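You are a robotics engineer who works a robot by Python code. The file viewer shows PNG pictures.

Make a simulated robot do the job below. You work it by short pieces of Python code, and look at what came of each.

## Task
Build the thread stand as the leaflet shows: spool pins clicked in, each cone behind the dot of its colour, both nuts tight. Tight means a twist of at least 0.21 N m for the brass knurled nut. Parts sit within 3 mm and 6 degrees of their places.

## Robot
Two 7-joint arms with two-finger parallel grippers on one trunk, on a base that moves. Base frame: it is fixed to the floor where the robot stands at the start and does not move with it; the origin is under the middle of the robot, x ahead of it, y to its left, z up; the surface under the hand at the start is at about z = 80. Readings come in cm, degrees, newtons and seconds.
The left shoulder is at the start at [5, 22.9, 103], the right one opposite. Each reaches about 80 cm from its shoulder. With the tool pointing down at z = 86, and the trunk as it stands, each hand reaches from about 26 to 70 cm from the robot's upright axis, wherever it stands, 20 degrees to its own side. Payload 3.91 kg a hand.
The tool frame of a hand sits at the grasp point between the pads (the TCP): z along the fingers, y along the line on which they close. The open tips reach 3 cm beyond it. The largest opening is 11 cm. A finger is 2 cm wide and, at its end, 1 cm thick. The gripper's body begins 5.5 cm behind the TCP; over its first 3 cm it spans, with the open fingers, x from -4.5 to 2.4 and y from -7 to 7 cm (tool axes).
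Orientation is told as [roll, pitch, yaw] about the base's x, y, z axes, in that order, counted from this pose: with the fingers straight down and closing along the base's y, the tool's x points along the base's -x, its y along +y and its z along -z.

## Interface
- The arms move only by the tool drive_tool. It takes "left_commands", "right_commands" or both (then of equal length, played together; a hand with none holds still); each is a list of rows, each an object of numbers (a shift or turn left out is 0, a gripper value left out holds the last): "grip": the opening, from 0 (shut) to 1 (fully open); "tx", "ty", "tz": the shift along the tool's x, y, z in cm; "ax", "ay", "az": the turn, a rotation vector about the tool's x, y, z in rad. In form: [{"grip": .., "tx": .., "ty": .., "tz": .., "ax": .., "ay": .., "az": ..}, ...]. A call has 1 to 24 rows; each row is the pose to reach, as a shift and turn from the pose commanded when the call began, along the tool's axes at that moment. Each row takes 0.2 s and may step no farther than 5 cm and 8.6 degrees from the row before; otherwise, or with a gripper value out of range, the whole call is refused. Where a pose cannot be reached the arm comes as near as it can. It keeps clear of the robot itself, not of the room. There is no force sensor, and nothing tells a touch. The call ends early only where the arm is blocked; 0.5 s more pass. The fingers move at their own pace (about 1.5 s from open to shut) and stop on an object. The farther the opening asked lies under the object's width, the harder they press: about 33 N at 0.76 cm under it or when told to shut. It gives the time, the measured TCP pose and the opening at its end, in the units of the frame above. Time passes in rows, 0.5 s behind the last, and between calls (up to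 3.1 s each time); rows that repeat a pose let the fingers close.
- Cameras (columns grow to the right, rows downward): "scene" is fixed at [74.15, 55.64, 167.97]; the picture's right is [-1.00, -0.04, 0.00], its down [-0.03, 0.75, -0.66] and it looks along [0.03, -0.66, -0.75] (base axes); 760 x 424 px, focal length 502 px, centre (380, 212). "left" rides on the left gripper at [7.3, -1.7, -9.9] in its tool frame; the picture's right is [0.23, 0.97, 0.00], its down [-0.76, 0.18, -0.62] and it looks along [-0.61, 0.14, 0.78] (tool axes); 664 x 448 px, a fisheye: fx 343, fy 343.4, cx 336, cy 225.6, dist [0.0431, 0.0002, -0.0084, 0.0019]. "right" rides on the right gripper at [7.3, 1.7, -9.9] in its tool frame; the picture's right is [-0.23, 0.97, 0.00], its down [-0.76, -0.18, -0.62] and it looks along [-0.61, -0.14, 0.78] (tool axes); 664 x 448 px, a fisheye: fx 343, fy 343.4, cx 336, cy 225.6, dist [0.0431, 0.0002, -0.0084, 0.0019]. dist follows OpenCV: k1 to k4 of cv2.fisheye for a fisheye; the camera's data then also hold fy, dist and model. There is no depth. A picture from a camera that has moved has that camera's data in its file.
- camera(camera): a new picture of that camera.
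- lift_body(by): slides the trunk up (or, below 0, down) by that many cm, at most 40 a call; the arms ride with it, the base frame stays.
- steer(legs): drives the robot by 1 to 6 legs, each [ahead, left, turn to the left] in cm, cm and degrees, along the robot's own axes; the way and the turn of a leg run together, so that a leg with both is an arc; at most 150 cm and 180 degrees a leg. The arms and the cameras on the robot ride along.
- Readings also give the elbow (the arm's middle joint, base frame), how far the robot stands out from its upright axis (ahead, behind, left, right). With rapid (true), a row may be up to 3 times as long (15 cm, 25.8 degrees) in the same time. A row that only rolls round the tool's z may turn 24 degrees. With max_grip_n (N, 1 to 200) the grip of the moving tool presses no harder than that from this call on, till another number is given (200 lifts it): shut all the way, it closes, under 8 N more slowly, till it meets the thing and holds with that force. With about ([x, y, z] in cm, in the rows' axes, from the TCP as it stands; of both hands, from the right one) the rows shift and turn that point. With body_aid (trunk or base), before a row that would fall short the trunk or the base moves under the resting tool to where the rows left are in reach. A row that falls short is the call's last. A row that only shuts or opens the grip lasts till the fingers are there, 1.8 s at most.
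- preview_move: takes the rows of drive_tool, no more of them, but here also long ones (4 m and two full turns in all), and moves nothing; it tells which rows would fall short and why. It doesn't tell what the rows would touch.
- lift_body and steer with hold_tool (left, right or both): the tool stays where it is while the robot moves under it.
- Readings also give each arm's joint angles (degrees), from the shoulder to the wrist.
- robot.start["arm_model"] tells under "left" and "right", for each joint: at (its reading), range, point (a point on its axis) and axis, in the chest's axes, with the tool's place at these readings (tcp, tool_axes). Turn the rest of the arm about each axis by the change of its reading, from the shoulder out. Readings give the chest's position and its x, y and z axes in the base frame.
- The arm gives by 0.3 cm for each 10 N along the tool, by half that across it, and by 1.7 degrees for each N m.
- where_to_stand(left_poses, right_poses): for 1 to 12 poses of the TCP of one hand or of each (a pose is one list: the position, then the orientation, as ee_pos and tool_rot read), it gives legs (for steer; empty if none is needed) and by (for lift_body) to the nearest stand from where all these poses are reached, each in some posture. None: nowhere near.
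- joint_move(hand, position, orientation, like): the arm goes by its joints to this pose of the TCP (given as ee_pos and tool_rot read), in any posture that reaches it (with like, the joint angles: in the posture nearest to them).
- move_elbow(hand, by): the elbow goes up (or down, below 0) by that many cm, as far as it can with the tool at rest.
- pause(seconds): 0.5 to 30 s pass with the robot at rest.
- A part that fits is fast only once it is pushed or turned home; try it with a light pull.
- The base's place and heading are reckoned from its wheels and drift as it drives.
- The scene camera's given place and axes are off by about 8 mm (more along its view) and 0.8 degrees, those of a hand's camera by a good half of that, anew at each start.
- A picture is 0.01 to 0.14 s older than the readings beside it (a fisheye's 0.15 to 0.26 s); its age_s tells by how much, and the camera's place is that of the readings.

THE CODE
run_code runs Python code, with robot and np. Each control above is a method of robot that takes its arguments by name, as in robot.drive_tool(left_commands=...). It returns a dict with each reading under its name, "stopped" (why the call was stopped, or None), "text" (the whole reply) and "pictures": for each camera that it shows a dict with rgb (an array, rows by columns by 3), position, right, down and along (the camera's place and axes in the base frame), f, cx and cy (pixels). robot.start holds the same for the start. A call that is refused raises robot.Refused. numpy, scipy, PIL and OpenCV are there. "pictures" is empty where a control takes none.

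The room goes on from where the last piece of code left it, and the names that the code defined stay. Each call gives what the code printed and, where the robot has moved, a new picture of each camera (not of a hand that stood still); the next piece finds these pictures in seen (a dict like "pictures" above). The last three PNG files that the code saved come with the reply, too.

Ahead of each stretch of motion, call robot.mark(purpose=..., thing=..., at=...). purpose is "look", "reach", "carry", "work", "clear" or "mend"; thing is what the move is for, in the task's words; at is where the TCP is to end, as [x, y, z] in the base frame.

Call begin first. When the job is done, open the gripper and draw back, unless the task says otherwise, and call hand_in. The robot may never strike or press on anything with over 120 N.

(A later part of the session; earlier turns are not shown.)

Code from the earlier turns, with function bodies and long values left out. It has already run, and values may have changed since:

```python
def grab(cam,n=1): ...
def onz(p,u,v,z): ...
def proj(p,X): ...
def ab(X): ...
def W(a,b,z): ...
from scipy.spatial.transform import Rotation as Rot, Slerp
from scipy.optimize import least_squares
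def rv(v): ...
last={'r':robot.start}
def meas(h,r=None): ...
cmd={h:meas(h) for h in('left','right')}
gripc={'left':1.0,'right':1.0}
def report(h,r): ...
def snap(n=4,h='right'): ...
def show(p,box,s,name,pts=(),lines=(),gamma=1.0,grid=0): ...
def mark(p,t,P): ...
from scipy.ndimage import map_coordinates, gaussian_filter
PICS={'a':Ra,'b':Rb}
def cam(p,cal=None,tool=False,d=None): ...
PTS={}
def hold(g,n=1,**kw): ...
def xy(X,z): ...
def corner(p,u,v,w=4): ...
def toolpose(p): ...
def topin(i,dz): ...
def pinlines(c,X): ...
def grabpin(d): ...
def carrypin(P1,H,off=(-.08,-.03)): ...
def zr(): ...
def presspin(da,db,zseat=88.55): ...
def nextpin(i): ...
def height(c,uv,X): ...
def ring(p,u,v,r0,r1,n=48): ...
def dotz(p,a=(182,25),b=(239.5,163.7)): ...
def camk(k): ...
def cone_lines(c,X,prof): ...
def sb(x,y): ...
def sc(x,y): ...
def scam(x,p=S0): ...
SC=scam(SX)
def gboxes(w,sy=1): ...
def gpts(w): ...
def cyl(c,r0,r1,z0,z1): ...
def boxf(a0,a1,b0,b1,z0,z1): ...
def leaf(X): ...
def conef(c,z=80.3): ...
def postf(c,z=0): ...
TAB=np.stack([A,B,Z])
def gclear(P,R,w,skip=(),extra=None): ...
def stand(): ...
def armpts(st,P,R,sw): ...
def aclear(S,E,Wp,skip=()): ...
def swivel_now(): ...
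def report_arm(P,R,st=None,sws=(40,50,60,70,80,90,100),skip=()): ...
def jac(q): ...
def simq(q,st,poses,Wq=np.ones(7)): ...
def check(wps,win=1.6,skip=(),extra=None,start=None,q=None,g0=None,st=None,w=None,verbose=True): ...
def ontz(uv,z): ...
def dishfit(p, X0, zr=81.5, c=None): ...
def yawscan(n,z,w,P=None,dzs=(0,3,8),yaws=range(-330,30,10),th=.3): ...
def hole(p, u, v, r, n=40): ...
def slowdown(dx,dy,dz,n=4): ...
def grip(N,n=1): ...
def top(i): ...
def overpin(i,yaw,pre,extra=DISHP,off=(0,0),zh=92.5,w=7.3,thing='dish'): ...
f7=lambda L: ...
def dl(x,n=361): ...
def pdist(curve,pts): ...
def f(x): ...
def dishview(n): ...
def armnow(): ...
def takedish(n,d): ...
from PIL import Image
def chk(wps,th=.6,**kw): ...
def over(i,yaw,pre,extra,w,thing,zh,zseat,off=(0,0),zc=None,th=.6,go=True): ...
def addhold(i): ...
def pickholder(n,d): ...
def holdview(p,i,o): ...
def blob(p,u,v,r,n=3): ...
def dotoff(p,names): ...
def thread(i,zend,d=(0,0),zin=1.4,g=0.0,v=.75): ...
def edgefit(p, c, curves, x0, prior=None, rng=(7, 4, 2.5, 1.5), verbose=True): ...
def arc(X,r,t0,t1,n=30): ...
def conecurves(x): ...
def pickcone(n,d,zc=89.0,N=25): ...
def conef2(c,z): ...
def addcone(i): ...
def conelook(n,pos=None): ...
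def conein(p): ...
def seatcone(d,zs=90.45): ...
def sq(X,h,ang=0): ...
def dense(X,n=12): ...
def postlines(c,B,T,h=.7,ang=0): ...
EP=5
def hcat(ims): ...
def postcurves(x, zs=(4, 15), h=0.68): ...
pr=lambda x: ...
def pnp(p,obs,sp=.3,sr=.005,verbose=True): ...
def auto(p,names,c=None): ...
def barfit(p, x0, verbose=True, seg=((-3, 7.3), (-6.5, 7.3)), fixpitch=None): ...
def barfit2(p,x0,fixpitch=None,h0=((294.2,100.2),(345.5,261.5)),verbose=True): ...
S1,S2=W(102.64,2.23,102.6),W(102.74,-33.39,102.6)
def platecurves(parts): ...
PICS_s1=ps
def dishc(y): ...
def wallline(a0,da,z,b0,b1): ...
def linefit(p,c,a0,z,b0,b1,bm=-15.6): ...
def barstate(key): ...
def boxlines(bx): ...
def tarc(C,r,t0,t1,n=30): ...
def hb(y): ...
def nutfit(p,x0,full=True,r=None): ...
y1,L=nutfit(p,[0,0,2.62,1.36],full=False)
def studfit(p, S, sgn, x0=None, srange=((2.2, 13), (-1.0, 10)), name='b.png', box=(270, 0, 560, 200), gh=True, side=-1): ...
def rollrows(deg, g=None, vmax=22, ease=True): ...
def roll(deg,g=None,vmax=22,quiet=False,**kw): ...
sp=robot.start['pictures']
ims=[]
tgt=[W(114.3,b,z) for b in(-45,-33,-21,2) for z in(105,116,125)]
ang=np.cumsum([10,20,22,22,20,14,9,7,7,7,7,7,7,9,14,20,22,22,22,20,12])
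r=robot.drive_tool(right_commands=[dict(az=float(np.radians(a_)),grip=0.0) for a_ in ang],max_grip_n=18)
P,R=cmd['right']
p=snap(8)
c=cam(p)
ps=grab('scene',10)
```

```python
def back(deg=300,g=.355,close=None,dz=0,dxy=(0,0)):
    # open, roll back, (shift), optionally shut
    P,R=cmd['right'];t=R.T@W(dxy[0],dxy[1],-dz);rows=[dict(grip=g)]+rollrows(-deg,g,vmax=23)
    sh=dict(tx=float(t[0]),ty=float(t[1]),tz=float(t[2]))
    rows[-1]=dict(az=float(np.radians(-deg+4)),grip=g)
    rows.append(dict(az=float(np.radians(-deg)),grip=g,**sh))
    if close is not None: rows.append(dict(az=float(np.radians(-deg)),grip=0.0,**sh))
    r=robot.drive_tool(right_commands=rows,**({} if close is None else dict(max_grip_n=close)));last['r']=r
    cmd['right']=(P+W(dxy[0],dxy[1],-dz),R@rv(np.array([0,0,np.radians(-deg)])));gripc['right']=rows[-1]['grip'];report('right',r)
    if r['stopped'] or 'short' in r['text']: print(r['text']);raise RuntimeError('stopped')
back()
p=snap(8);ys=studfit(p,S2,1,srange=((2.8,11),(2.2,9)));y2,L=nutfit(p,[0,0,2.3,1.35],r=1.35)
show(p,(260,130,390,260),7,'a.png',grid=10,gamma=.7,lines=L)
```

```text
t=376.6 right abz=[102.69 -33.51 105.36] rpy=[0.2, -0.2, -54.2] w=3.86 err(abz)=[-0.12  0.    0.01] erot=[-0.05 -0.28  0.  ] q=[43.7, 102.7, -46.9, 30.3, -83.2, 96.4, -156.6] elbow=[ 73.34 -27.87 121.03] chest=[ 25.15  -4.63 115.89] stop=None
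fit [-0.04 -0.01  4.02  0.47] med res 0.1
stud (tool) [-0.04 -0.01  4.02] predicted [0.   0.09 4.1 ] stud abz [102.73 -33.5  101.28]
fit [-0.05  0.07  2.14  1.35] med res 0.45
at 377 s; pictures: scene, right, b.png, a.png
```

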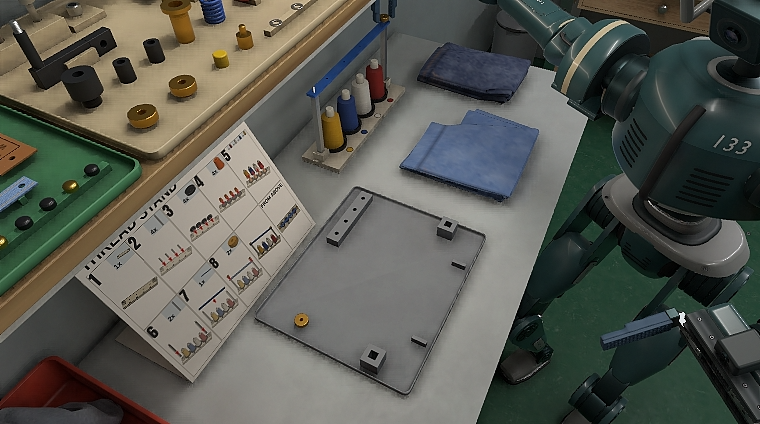

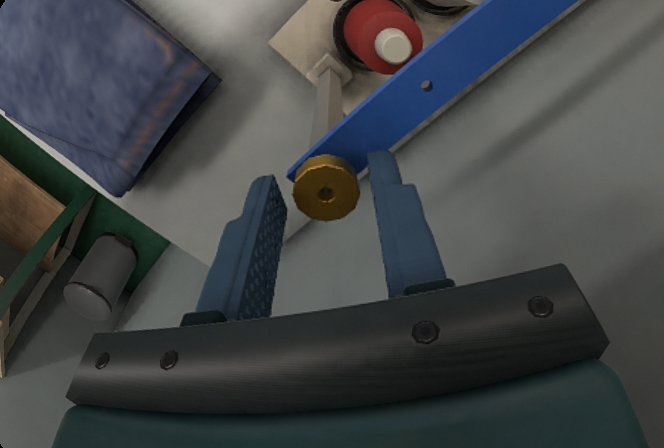

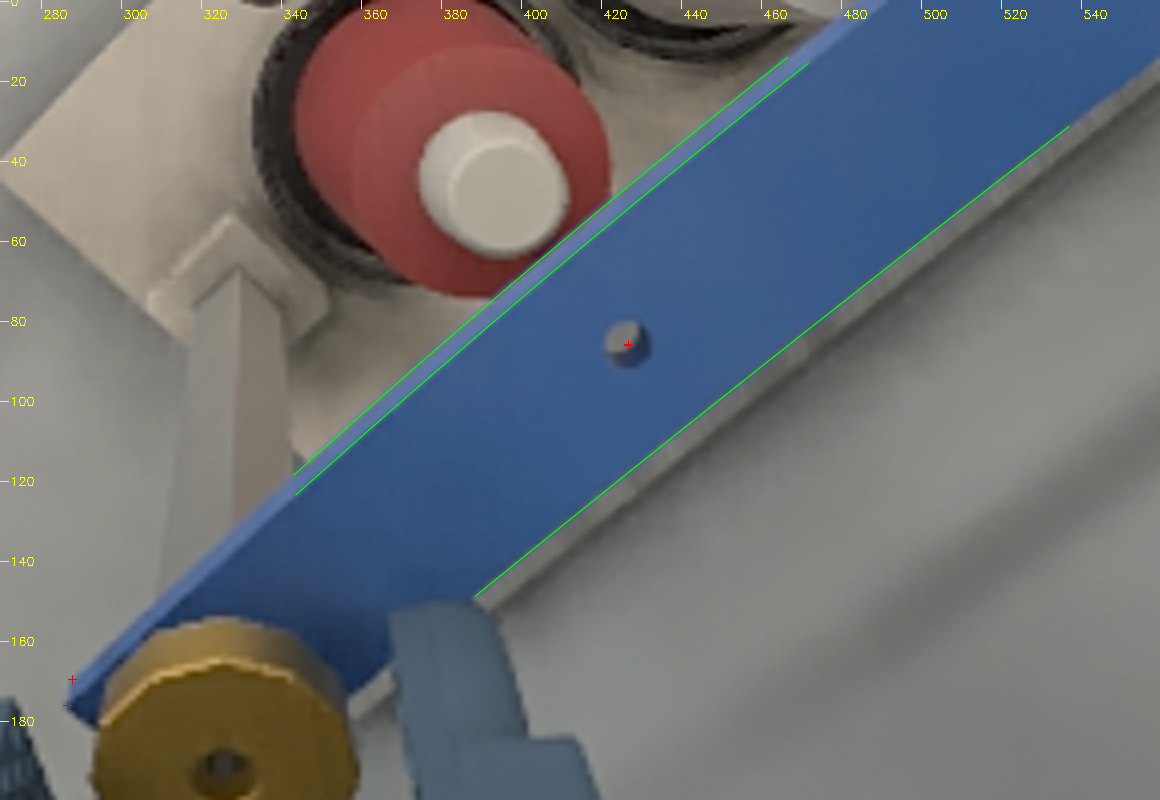

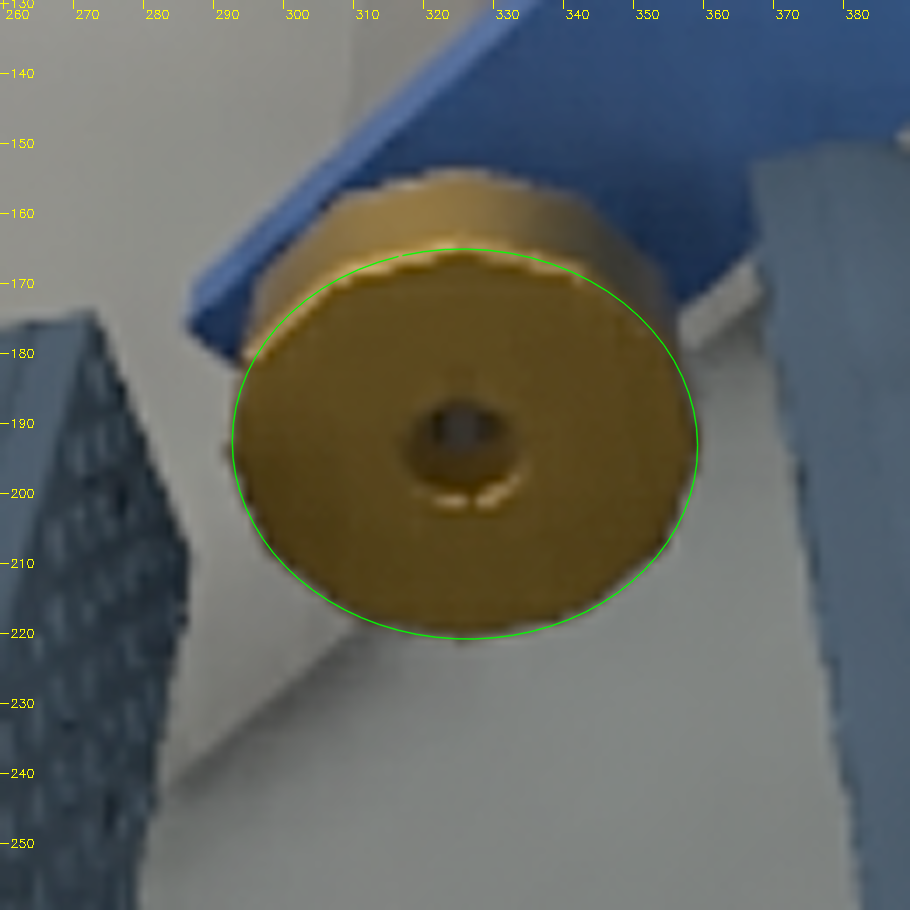

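```python
def nutstate(S,sgn,show_=True,**kw):
    p=snap(8);import io,contextlib
    with contextlib.redirect_stdout(io.StringIO()):
        ys=studfit(p,S,sgn,**{**dict(srange=((2.8,11),(2.2,9))),**kw})
        y2,L=nutfit(p,[ys[0],ys[1],nutstate.z,1.35],full=False,r=1.35)
    ct=cam(p,tool=True);uv=proj(ct,y2[:3])
    zs=np.linspace(1,3.5,251);xs=np.array([ontz(uv,z)[0] for z in zs]);zl=zs[np.argmin(abs(xs-ys[0]))]
    print('bar',ys.round(2),'nut',y2[:3].round(2),'height: by size %.2f by axis %.2f'%(ys[2]-y2[2],ys[2]-zl),'w',last['r']['right_gripper_width'])
    nutstate.z=zl;nutstate.ims.append(show(p,(285,145,365,230),5,None,gamma=.7));Image.fromarray(hcat(nutstate.ims[-4:])).save('a.png');return ys,y2,zl
nutstate.z=2.2;nutstate.ims=[]
grip(18);nutstate(S2,1)
for k in range(2):
    roll(300,0.0)
    back(close=18,dz=.09);nutstate(S2,1)
```

```text
t=377.6 right abz=[102.69 -33.49 105.35] rpy=[0.2, -0.1, -54.2] w=2.67 err(abz)=[-0.12  0.03 -0.  ] erot=[ 0.04 -0.22  0.  ] q=[43.6, 102.6, -46.9, 30.3, -83.2, 96.4, -156.6] elbow=[ 73.34 -27.87 121.03] chest=[ 25.15  -4.63 115.89] stop=None
bar [-0.03 -0.03  4.09 -0.19] nut [-0.22 -0.04  2.44] height: by size 1.65 by axis 1.95 w 2.67
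t=381.0 right abz=[102.81 -33.36 105.31] rpy=[-0.1, -0.1, 5.8] w=2.66 err(abz)=[-0.    0.15 -0.04] erot=[-0.09 -0.11 -0.  ] q=[41.1, 103.1, -47.7, 30.3, -80.0, 95.5, 143.3] elbow=[ 73.38 -28.27 121.25] chest=[ 25.15  -4.58 115.85] stop=None
t=385.9 right abz=[102.76 -33.46 105.26] rpy=[0.0, 0.0, -54.1] w=2.67 err(abz)=[-0.05  0.05  0.  ] erot=[0.  0.  0.1] q=[45.7, 102.1, -47.6, 30.2, -84.6, 96.6, -156.8] elbow=[ 73.3  -28.12 120.18] chest=[ 25.32  -4.68 116.  ] stop=None
bar [-0.04 -0.04  3.91 -0.09] nut [-0.22 -0.04  2.35] height: by size 1.56 by axis 1.84 w 2.67
t=389.4 right abz=[102.76 -33.47 105.23] rpy=[-0.1, 0.0, 5.7] w=2.66 err(abz)=[-0.05  0.04 -0.03] erot=[-0.1  -0.01 -0.1 ] q=[43.8, 102.7, -48.7, 30.7, -81.8, 95.7, 143.6] elbow=[ 73.36 -28.01 120.72] chest=[ 25.25  -4.74 116.05] stop=None
t=394.3 right abz=[102.79 -33.44 105.07] rpy=[0.0, -0.2, -54.1] w=2.67 err(abz)=[-0.02  0.07 -0.1 ] erot=[-0.16 -0.12  0.1 ] q=[46.9, 102.5, -49.0, 31.0, -84.4, 96.4, -156.2] elbow=[ 73.41 -28.41 120.25] chest=[ 25.25  -4.68 115.96] stop=None
bar [-0.12 -0.04  3.75 -0.09] nut [-0.34 -0.05  2.34] height: by size 1.40 by axis 1.75 w 2.67
at 394 s; pictures: scene, right, b.png, a.png
```

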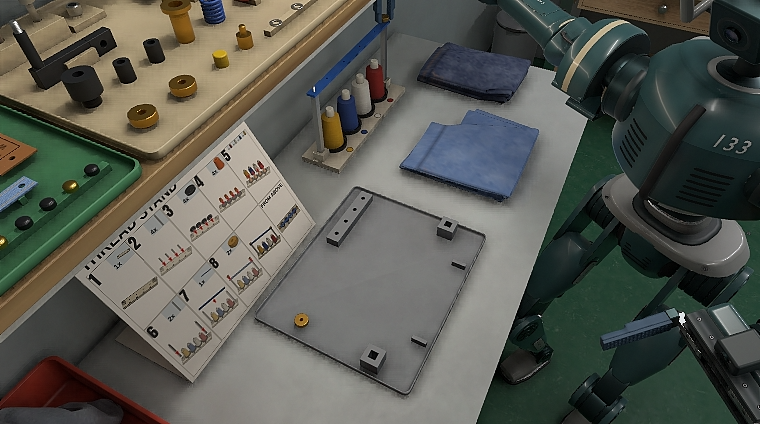

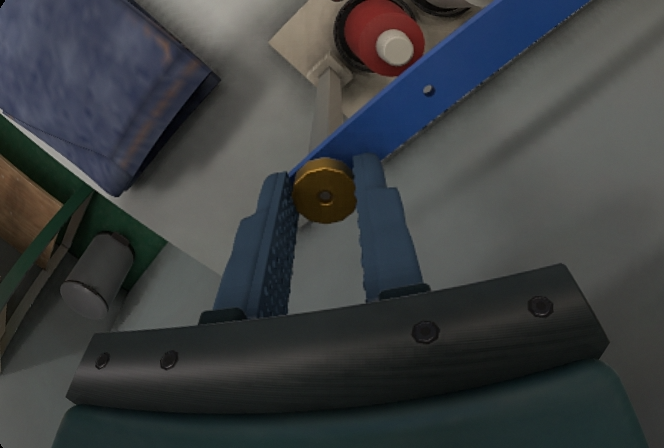

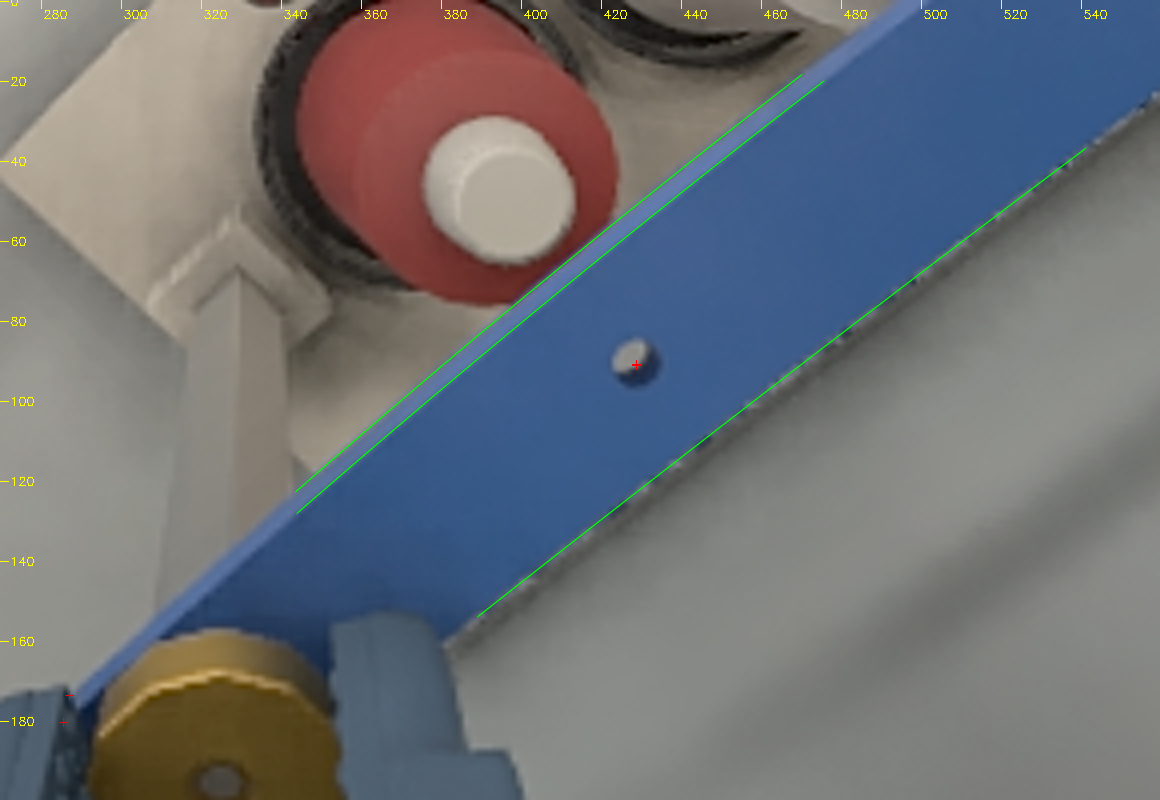

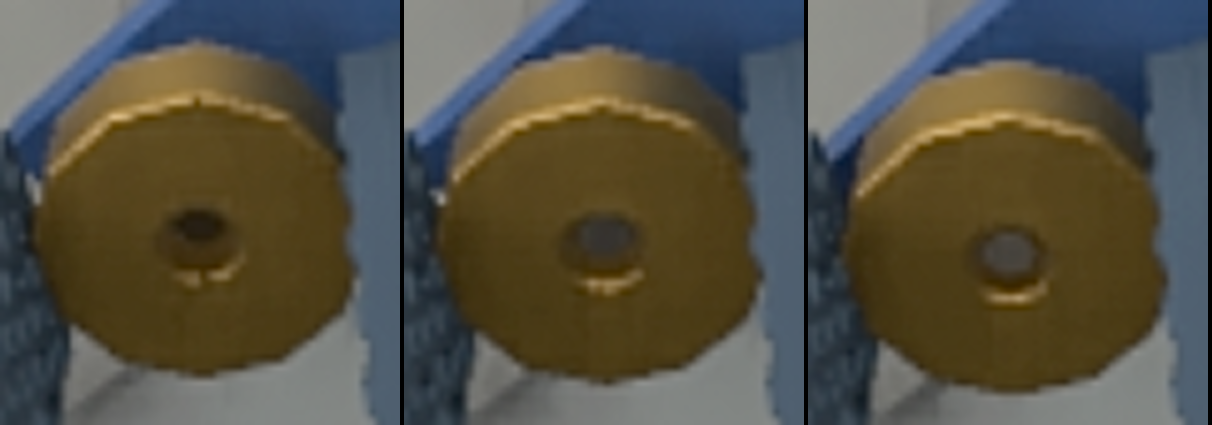

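```python
roll(300,0.0)
back(close=18,dz=.09,dxy=(.05,-.03));nutstate(S2,1)
```

```text
t=397.7 right abz=[102.83 -33.35 105.19] rpy=[-0.2, -0.1, 5.7] w=2.66 err(abz)=[0.02 0.16 0.02] erot=[-0.19 -0.12 -0.1 ] q=[39.1, 103.5, -48.6, 30.4, -77.3, 94.6, 143.3] elbow=[ 73.61 -27.77 121.22] chest=[ 25.27  -4.77 115.86] stop=None
t=402.6 right abz=[102.83 -33.4  105.  ] rpy=[0.1, 0.0, -54.0] w=2.67 err(abz)=[-0.03  0.14 -0.08] erot=[ 0.06 -0.08  0.2 ] q=[44.6, 102.6, -48.6, 30.6, -82.6, 96.0, -156.6] elbow=[ 73.08 -28.06 120.71] chest=[ 25.25  -4.75 115.91] stop=None
bar [-0.09 -0.04  3.74 -0.17] nut [-0.25 -0.04  2.33] height: by size 1.41 by axis 1.66 w 2.67
at 403 s; pictures: scene, b.png, a.png
```

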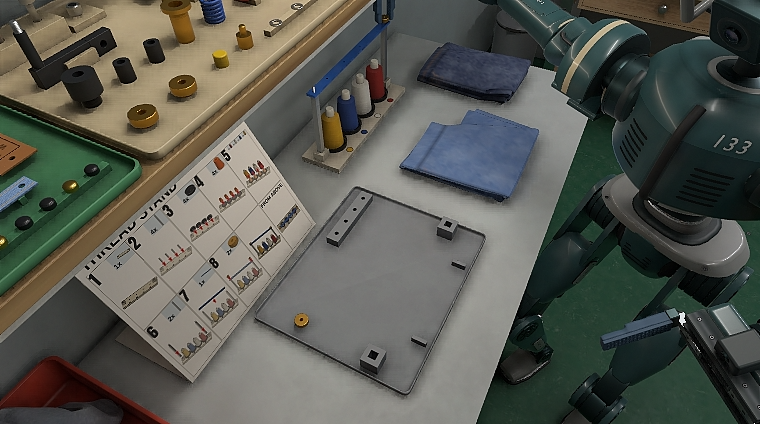

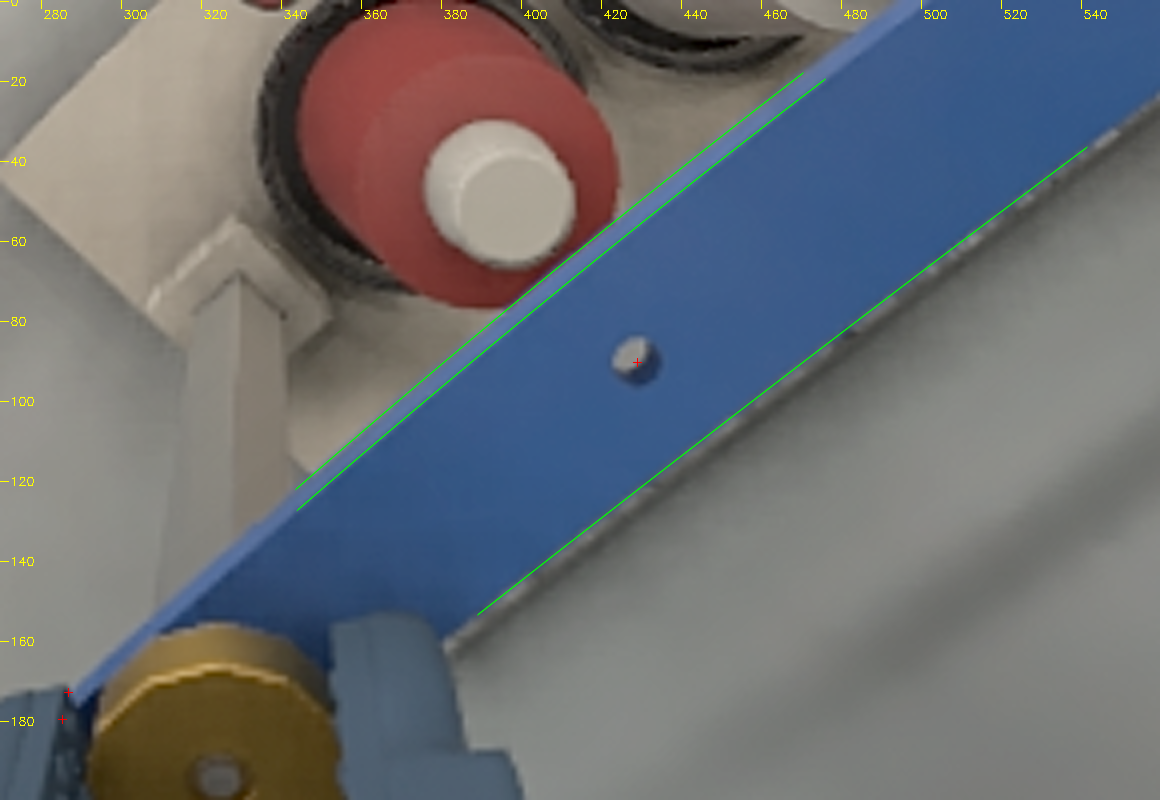

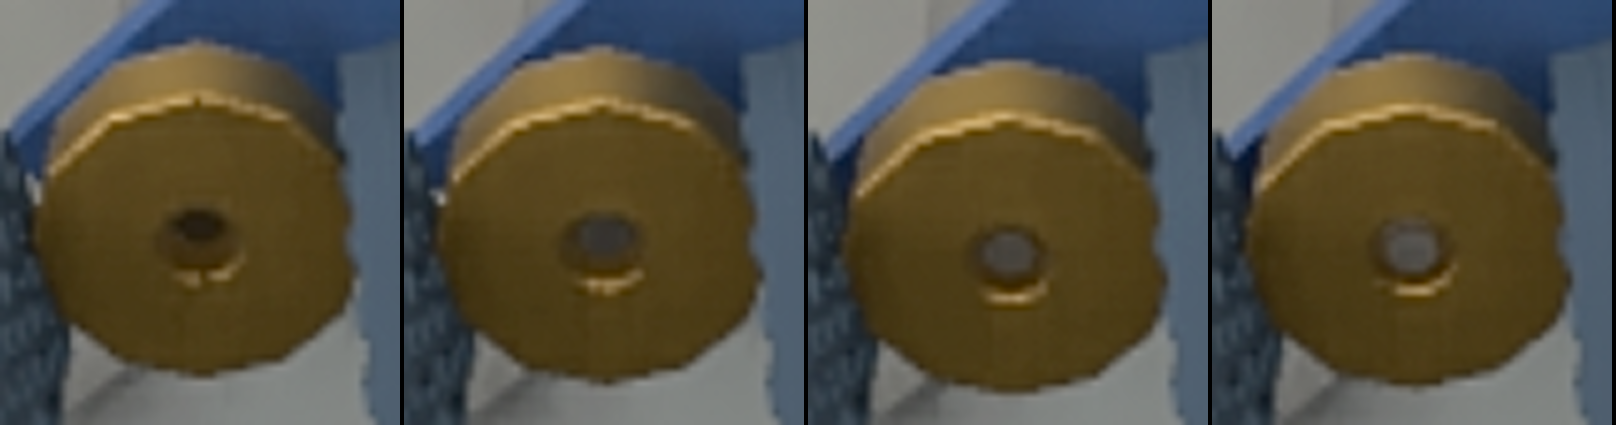

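```python
def lag():
    P,R=meas('right');return np.degrees(Rot.from_matrix(R@cmd['right'][1].T).as_rotvec())[2],last['r']['right_gripper_width']
roll(300,0.0);lg,w=lag();print('lag',lg,w)
if lg<.3 and w<2.70:
    back(close=18,dz=.08);nutstate(S2,1)
```

```text
t=406.3 right abz=[102.82 -33.39 105.08] rpy=[-0.1, -0.1, 6.1] w=2.68 err(abz)=[-0.04  0.16  0.  ] erot=[-0.09 -0.11  0.3 ] q=[41.4, 102.7, -47.5, 29.8, -80.6, 95.5, 142.6] elbow=[ 73.48 -27.78 120.96] chest=[ 25.25  -4.75 115.87] stop=None
lag 0.29991258122863607 2.68
t=411.3 right abz=[102.8  -33.46 105.04] rpy=[0.0, 0.2, -54.0] w=2.69 err(abz)=[-0.06  0.08  0.04] erot=[0.16 0.12 0.2 ] q=[42.0, 102.3, -46.9, 29.3, -81.7, 96.0, -157.3] elbow=[ 73.31 -27.79 121.04] chest=[ 25.25  -4.75 115.85] stop=None
bar [-0.05 -0.04  3.69 -0.2 ] nut [-0.19 -0.03  2.31] height: by size 1.38 by axis 1.60 w 2.69
at 411 s; pictures: scene, b.png, a.png
```

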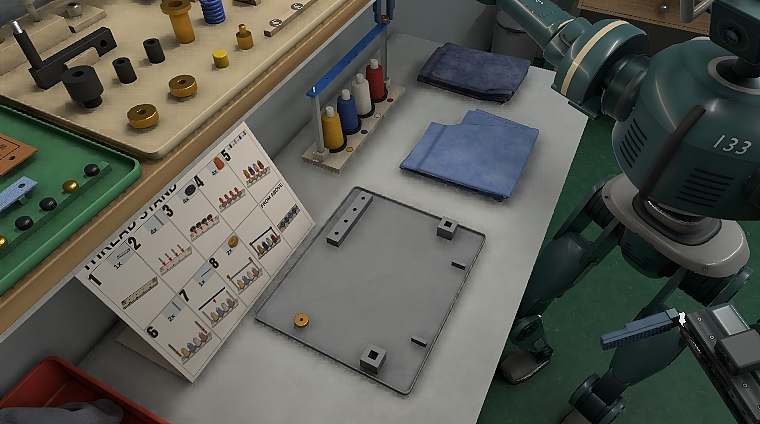

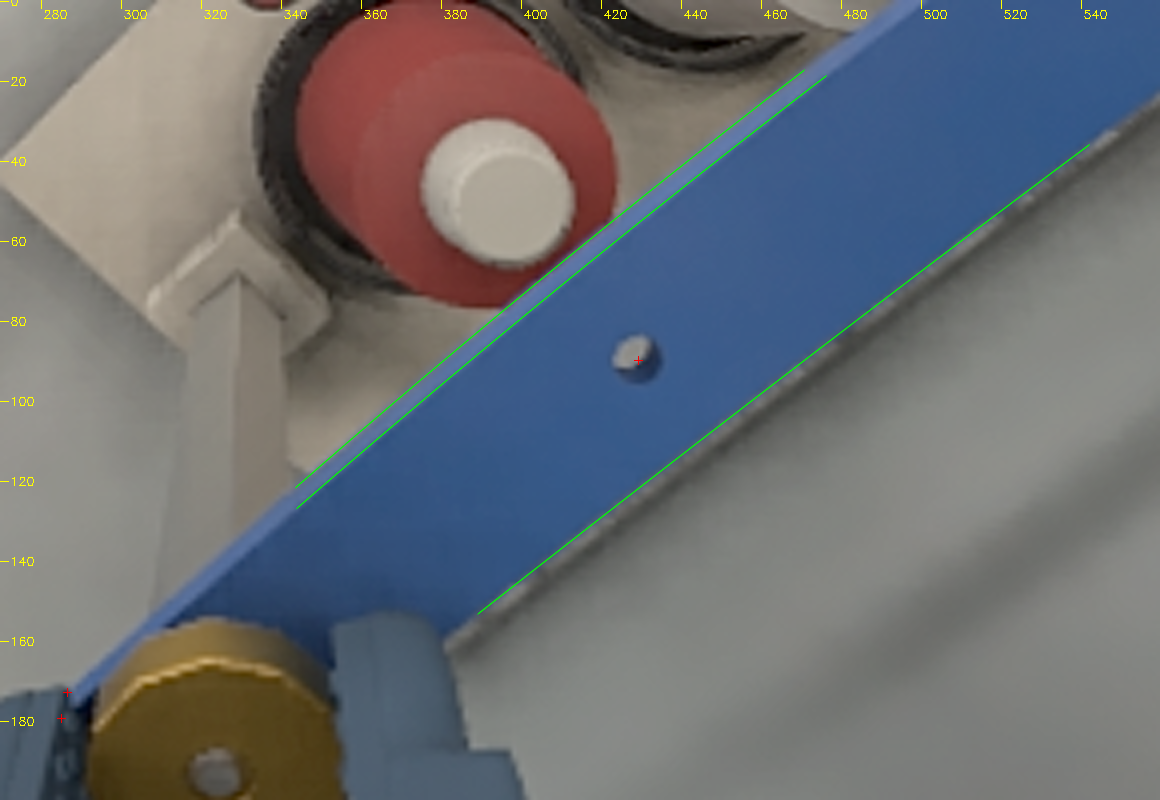

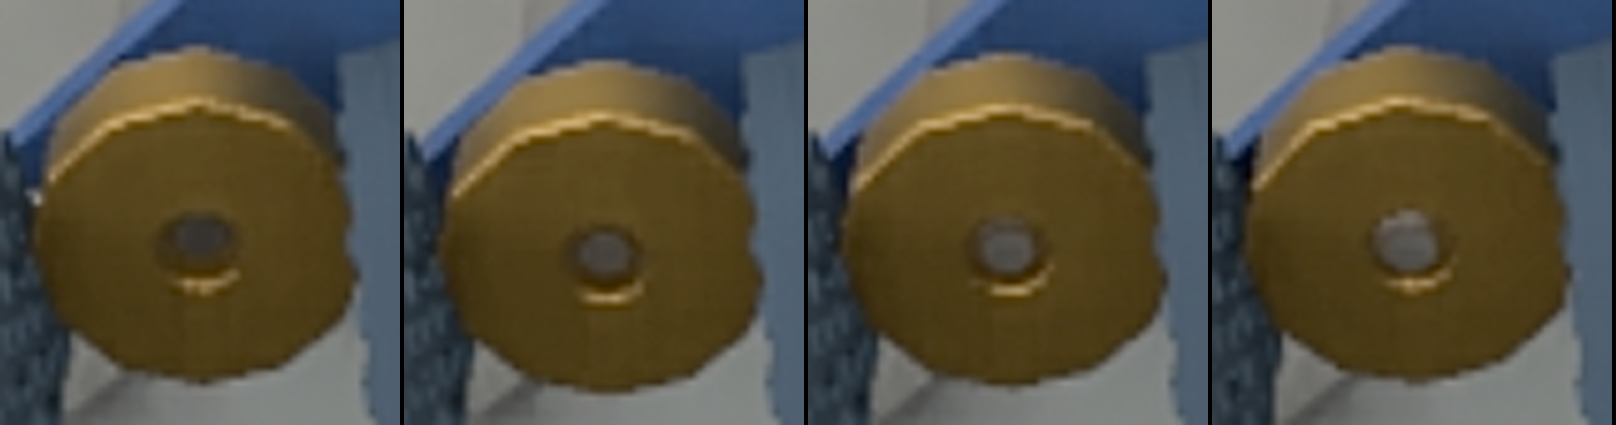

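```python
def polyfit12(p,x0,gaps=((-62,62),(118,242))):
    # 12-gon top face in the tool frame: x,y,z,phase(deg of a vertex); r fixed
    ct=cam(p,tool=True);r=1.40
    def cur(y):
        out=[]
        for t0,t1 in gaps:
            t=np.linspace(t0,t1,70);rr=r*np.cos(np.radians(15))/np.cos(np.radians((t-y[3])%30-15))
            out.append(np.stack([y[0]+rr*np.cos(np.radians(t)),y[1]+rr*np.sin(np.radians(t)),np.full(len(t),y[2])],1))
        return out
    best=None
    for ph in np.arange(0,30,5):
        y,E=edgefit(p,ct,cur,[*x0[:3],ph],rng=(2,1.2),verbose=False)
        d=proj(ct,np.vstack(cur(y)))-E;cost=np.mean(np.minimum(np.linalg.norm(d,axis=1),1))
        if best is None or cost<best[0]: best=(cost,y)
    y=best[1];y[3]%=30;return y,best[0],[proj(ct,X) for X in cur(y)]
def handyaw(p,ref):
    # rotation of the hand about its axis between two pictures, from the static scene (dense alignment on the bench plane)
    from scipy.optimize import minimize
    c0=cam(ref);g0=gaussian_filter(ref['rgb'].astype(float).mean(2),1.2);g1=gaussian_filter(p['rgb'].astype(float).mean(2),1.2)
    gy,gx=np.gradient(g0);m=np.hypot(gx,gy)>2.0;yy,xx=np.mgrid[:448,:664];m&=handyaw.mask(xx,yy)
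    U=np.stack([xx[m],yy[m]],1).astype(float)[::2];X=np.array([onz(c0,*u_,handyaw.z) for u_ in U]);I0=map_coordinates(g0,[U[:,1],U[:,0]],order=1)
    def f(d):
        uv=proj(cam(ref,d=np.array([d[0],d[1],d[2],d[4],d[5],np.radians(d[3])])),X);I1=map_coordinates(g1,[uv[:,1],uv[:,0]],order=1,mode='nearest');return np.concatenate([(I1*d[6]+d[7]-I0),d[:3]*30,d[4:6]*1500])
    y0=np.degrees(Rot.from_matrix(cam(p)['R']@c0['R'].T).as_rotvec())[2]
    s=least_squares(f,[0,0,0,y0,0,0,1,0],loss='soft_l1',f_scale=3,x_scale=[.1,.1,.1,.2,.003,.003,.05,3],diff_step=None);return s.x[3],s.x[:3],np.median(np.abs(s.fun))
handyaw.z=82.5;handyaw.mask=lambda x,y:(x>20)&(x<240)&(y>15)&(y<170)&(y<x*.6+75)
pA=snap(8);yA,cost,L=polyfit12(pA,[-.1,-.03,2.2]);print(yA,cost)
show(pA,(280,140,370,235),9,'a.png',grid=10,gamma=.7,lines=L)
```

```text
[-0.28 -0.06  2.47  9.76] 0.32483013763380225
at 411 s; pictures: a.png
```

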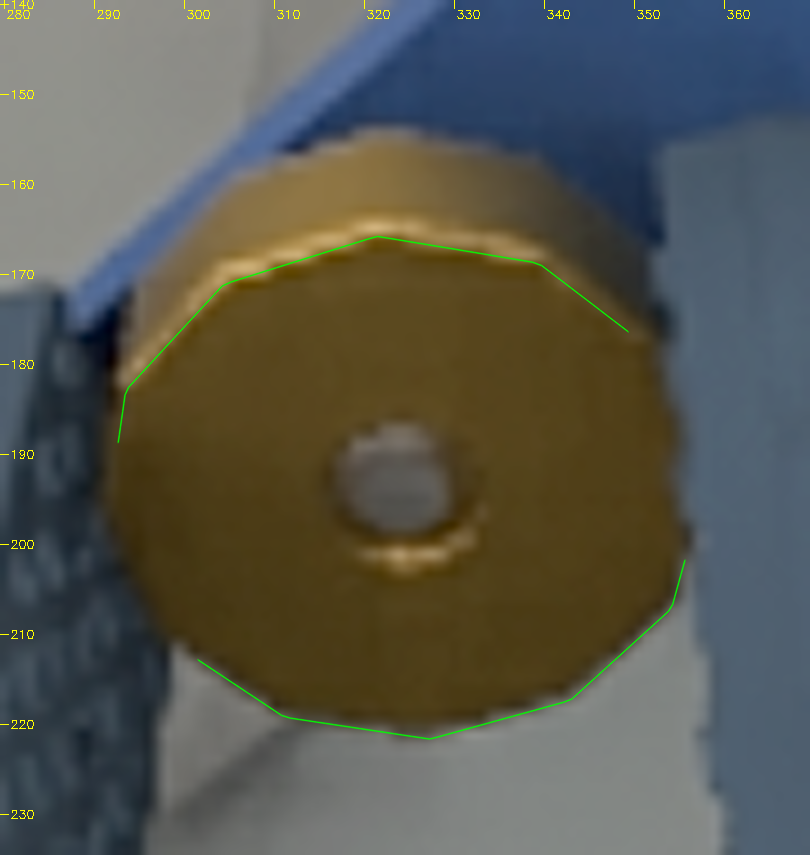

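```python
def twist(deg,N,step_=3.5):
    n=int(np.ceil(abs(deg)/step_));a=list(np.linspace(0,deg,n+1)[1:])+[deg]
    r=robot.drive_tool(right_commands=[dict(az=float(np.radians(x)),grip=0.0) for x in a],max_grip_n=N);last['r']=r
    P,R=cmd['right'];cmd['right']=(P,R@rv(np.array([0,0,np.radians(deg)])));report('right',r)
    if r['stopped'] or 'short' in r['text']: print(r['text']);raise RuntimeError('stopped')
def twistlook(ref,yref,tot):
    p=snap(8);y,cost,L=polyfit12(p,yref);hy,d,res=handyaw(p,ref)
    print('cmd %.1f hand %.2f lag %.2f | nut phase in tool %.1f (ref %.1f) cost %.2f res %.1f shift'%(tot,-hy,tot+hy,y[3],yref[3],cost,res),ab(d))
    show(p,(280,140,370,235),9,'a.png',grid=10,gamma=.7,lines=L);return p,y
twist(10,24);pB_,yB=twistlook(pA,yA,10)
```

```text
t=412.4 right abz=[102.79 -33.46 105.04] rpy=[0.0, 0.1, -63.7] w=2.7 err(abz)=[-0.07  0.09  0.04] erot=[0.09 0.04 0.5 ] q=[47.7, 101.6, -48.1, 30.1, -86.2, 96.9, -147.1] elbow=[ 73.56 -28.06 120.21] chest=[ 25.24  -4.78 116.  ] stop=None
cmd 10.0 hand 9.47 lag 0.53 | nut phase in tool 0.2 (ref 9.8) cost 0.27 res 1.4 shift [ 0.03 -0.14 -0.26]
at 412 s; pictures: scene, right, a.png
```

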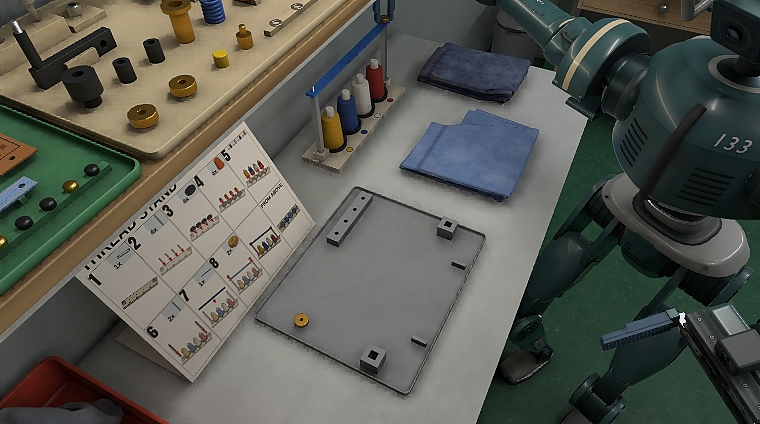

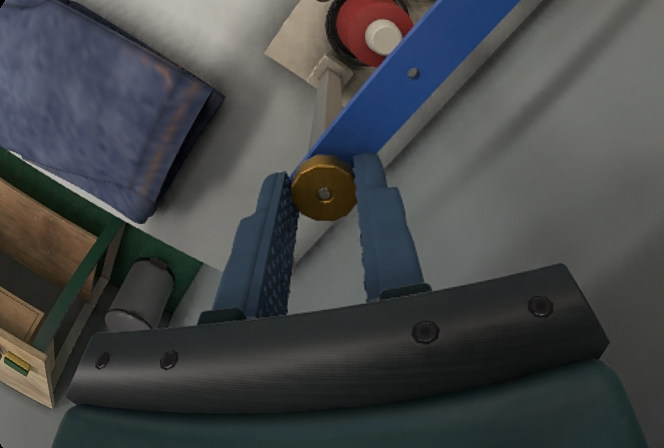

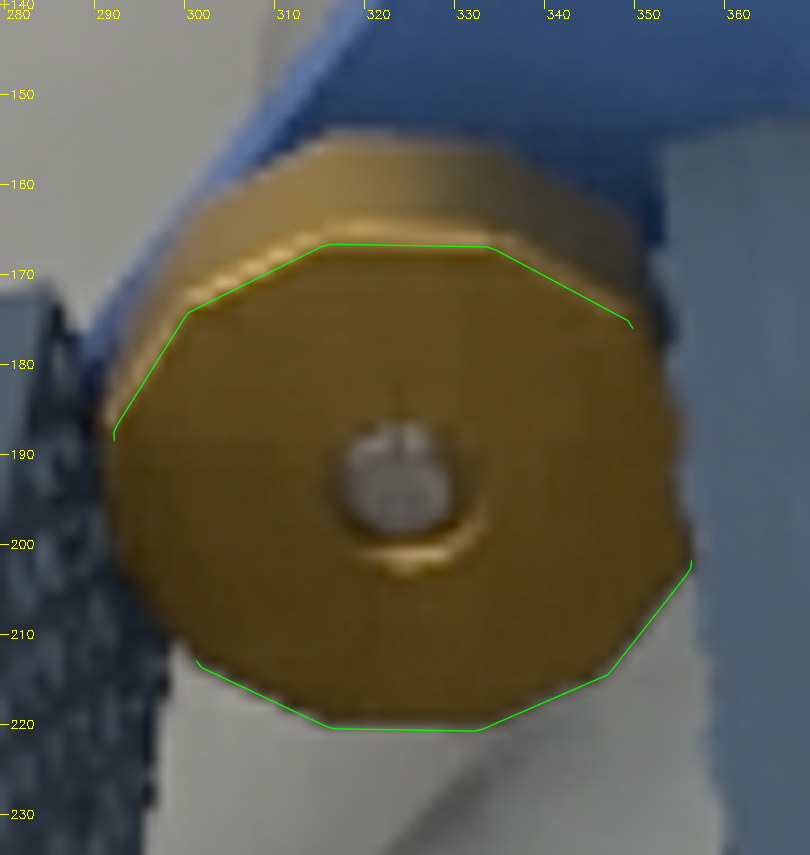

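```python
twist(20,200);pC,yC=twistlook(pB_,yB,20)
```

```text
t=414.1 right abz=[102.81 -33.42 105.04] rpy=[0.0, 0.2, -83.4] w=2.65 err(abz)=[-0.05  0.12  0.04] erot=[0.2  0.02 0.8 ] q=[46.5, 101.5, -47.5, 29.6, -85.5, 96.8, -127.8] elbow=[ 73.54 -27.84 120.21] chest=[ 25.24  -4.78 116.  ] stop=None
cmd 20.0 hand 19.11 lag 0.89 | nut phase in tool 11.4 (ref 0.2) cost 0.39 res 1.9 shift [-0.13 -0.15 -0.03]
at 414 s; pictures: scene, right, a.png
```

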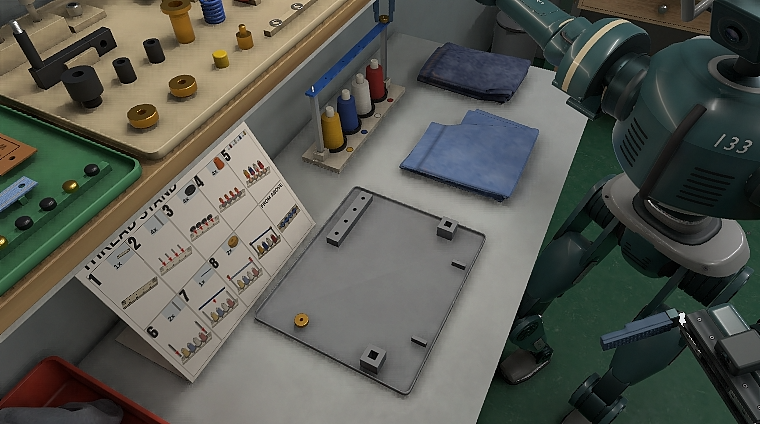

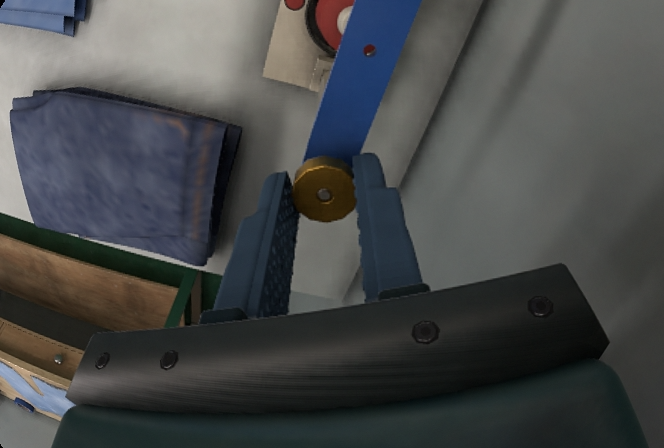

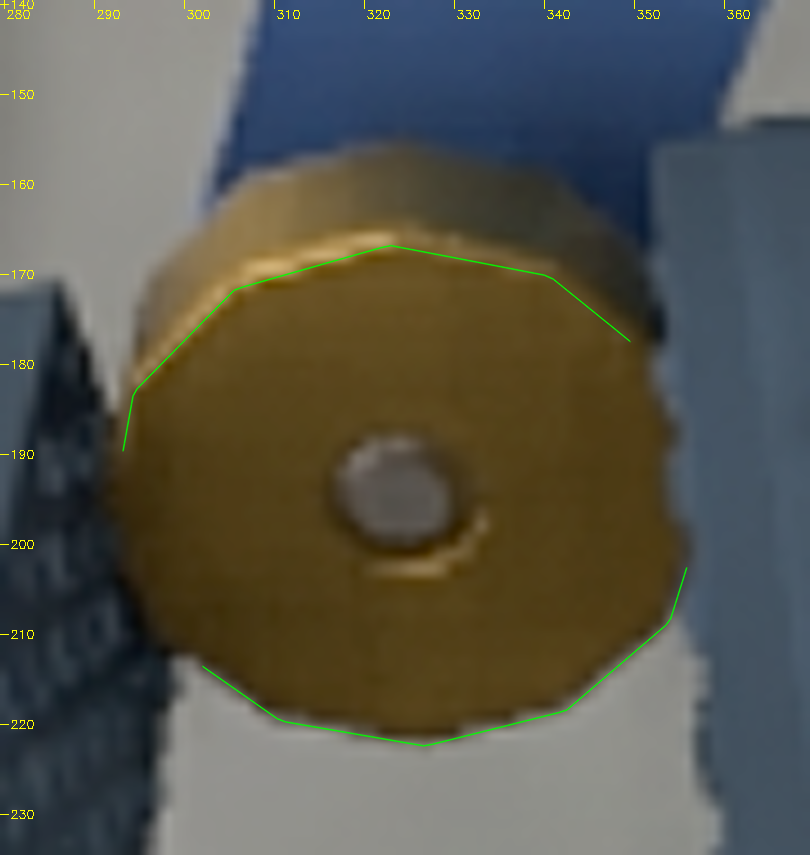

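```python
p0=PICS['Ln2'];show(p0,(240,15,360,130),8,'a.png',grid=10,gamma=.6)
ct=cam(p0,tool=True)
def vdepth(uvtop,ztop,uvbot):
    X=ontz(uvtop,ztop);zs=np.linspace(ztop,ztop+4,801);d=[np.linalg.norm(proj(ct,np.array([X[0],X[1],z]))-uvbot) for z in zs];i=int(np.argmin(d));return round(zs[i]-ztop,2),round(d[i],2)
print(vdepth((249.3,91.7),2.87,(282.5,99.7)),vdepth((273.3,123),2.87,(282.5,99.7)),vdepth((343.5,110.5),2.87,(342,91.5)))
show(PICS['hB'],(110,140,220,230),8,'b.png',grid=10,gamma=.6)
```

```text
(np.float64(1.62), np.float64(31.21)) (np.float64(2.9), np.float64(0.61)) (np.float64(2.55), np.float64(0.09))
at 414 s; pictures: a.png, b.png
```

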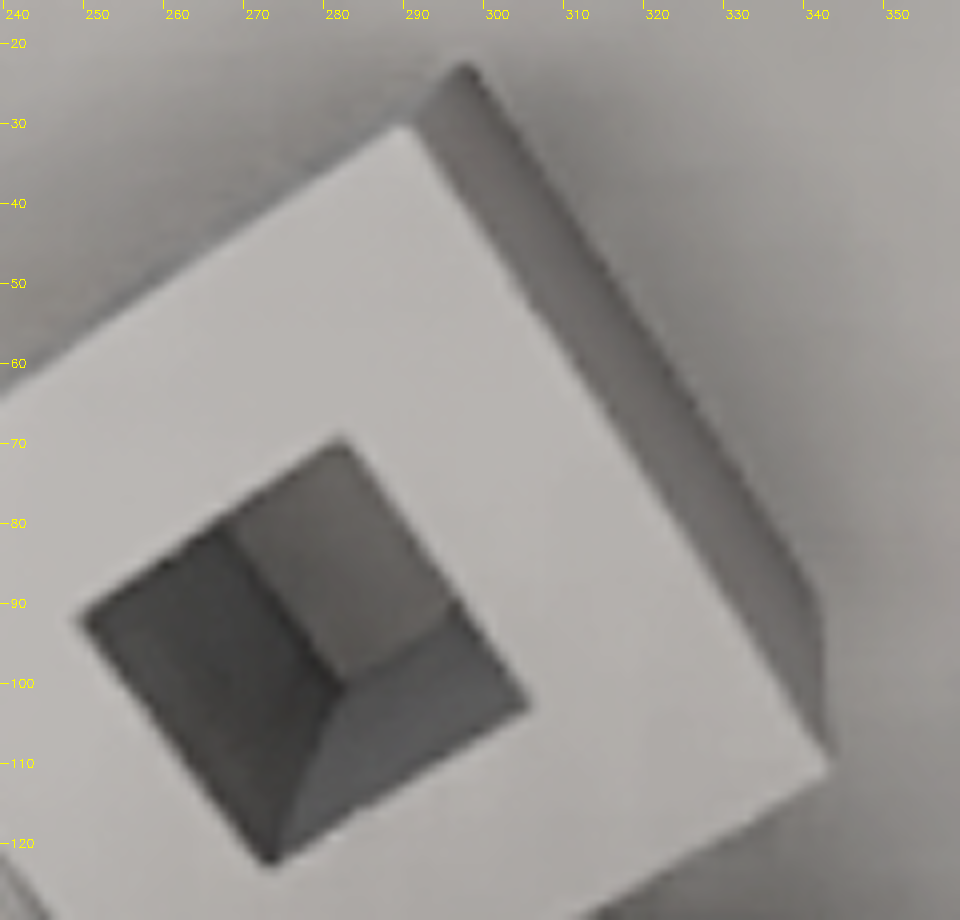

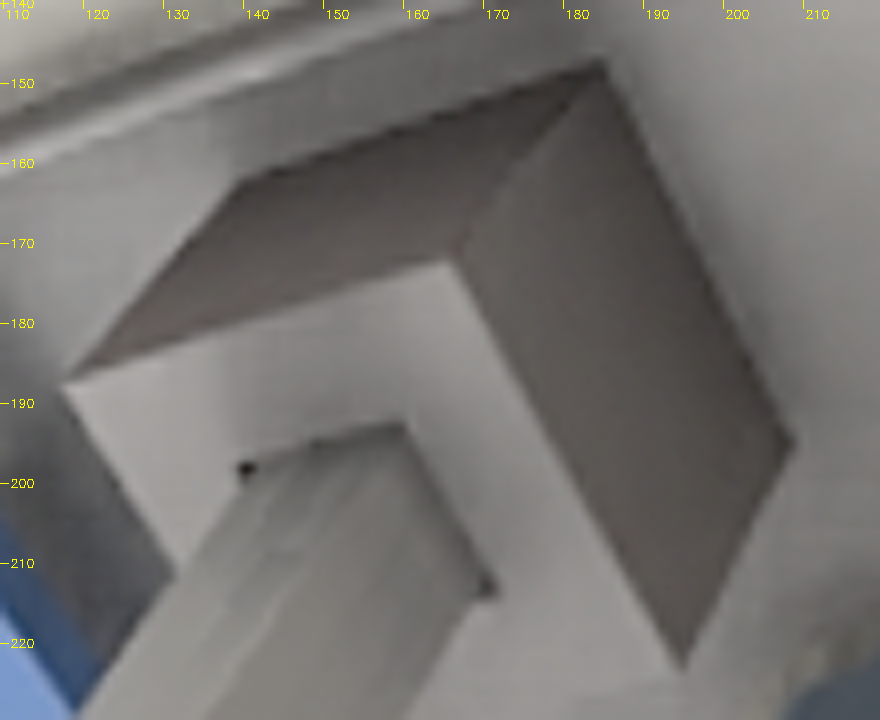

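```python
pC=snap(12);lagC=lag()[0]
mark('clear','brass knurled nut',xy(S2,107.5))
hold(.355,2)
p=snap(12)
handyaw.mask=lambda x,y:((x>5)&(x<255)&(y>5)&(y<165))|((x>5)&(x<190)&(y>165)&(y<320))
hy,d,res=handyaw(p,pC);print('spring-back',-hy,'deg ->',-hy/1.7,'N m; by readings',lagC-lag()[0],d,res)
y,cost,L=polyfit12(p,yC,gaps=((-62,62),(118,242)));print(y,cost)
show(p,(280,140,370,235),9,'a.png',grid=10,gamma=.7,lines=L)
```

```text
t=414.8 right abz=[102.79 -33.49 105.05] rpy=[0.1, 0.2, -84.1] w=3.94 err(abz)=[-0.07  0.06  0.05] erot=[ 0.21 -0.08  0.1 ] q=[46.5, 101.6, -47.6, 29.6, -85.5, 96.8, -127.0] elbow=[ 73.77 -27.67 120.05] chest=[ 25.24  -4.78 116.  ] stop=None
spring-back 1.0984908663951927 deg -> 0.6461710978795251 N m; by readings 0.7001738475304943 [-0.03 -0.06  0.01] 0.9660978422344044
[-0.29 -0.05  2.51 11.84] 0.3231473690436185
at 415 s; pictures: scene, right, a.png
```

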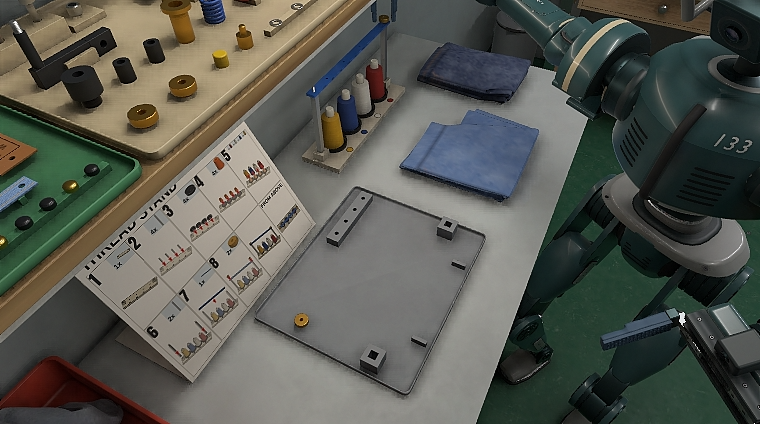

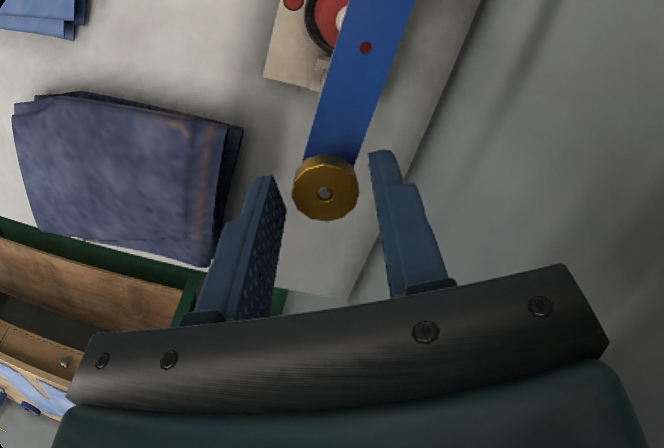

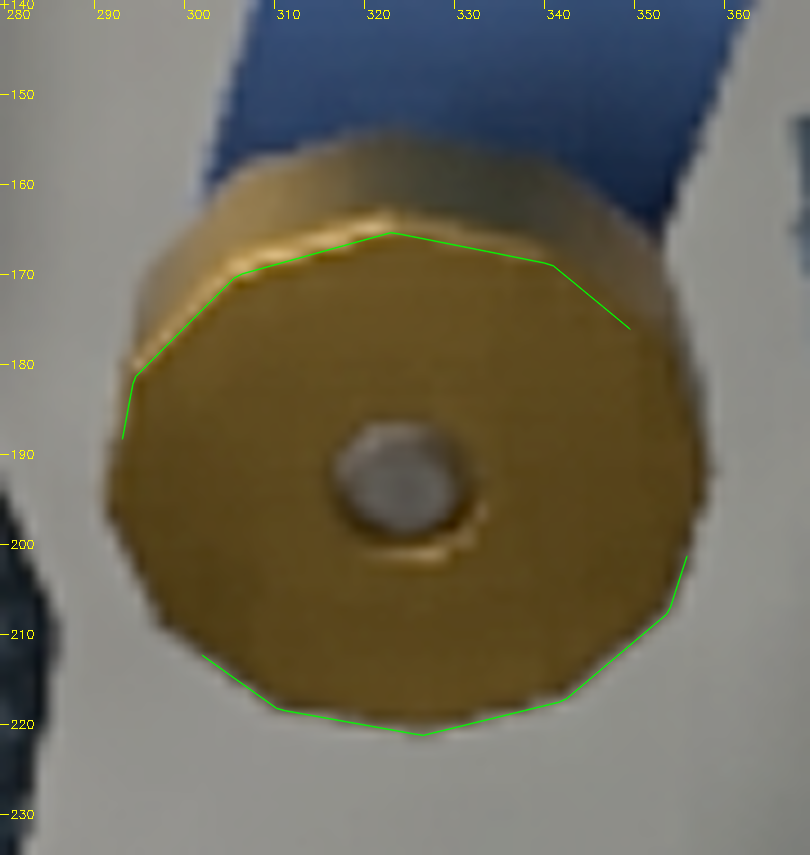

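```python
import inspect
print(ab(cmd['right'][0]), gripc, EP if 'EP' in globals() else None)
```

```text
[102.86 -33.54 105.  ] {'left': 1.0, 'right': 0.355} 5
at 415 s; pictures: none, as the robot has not moved
```

```python
p=grab('scene',6)
Image.fromarray(np.clip(p['rgb'],0,255).astype(np.uint8)).resize((1520,848),Image.LANCZOS).save('a.png')
print(proj(SC,W(81.45,44.35,81.5)))
```

```text
[301.24 319.27]
at 415 s; pictures: a.png
```

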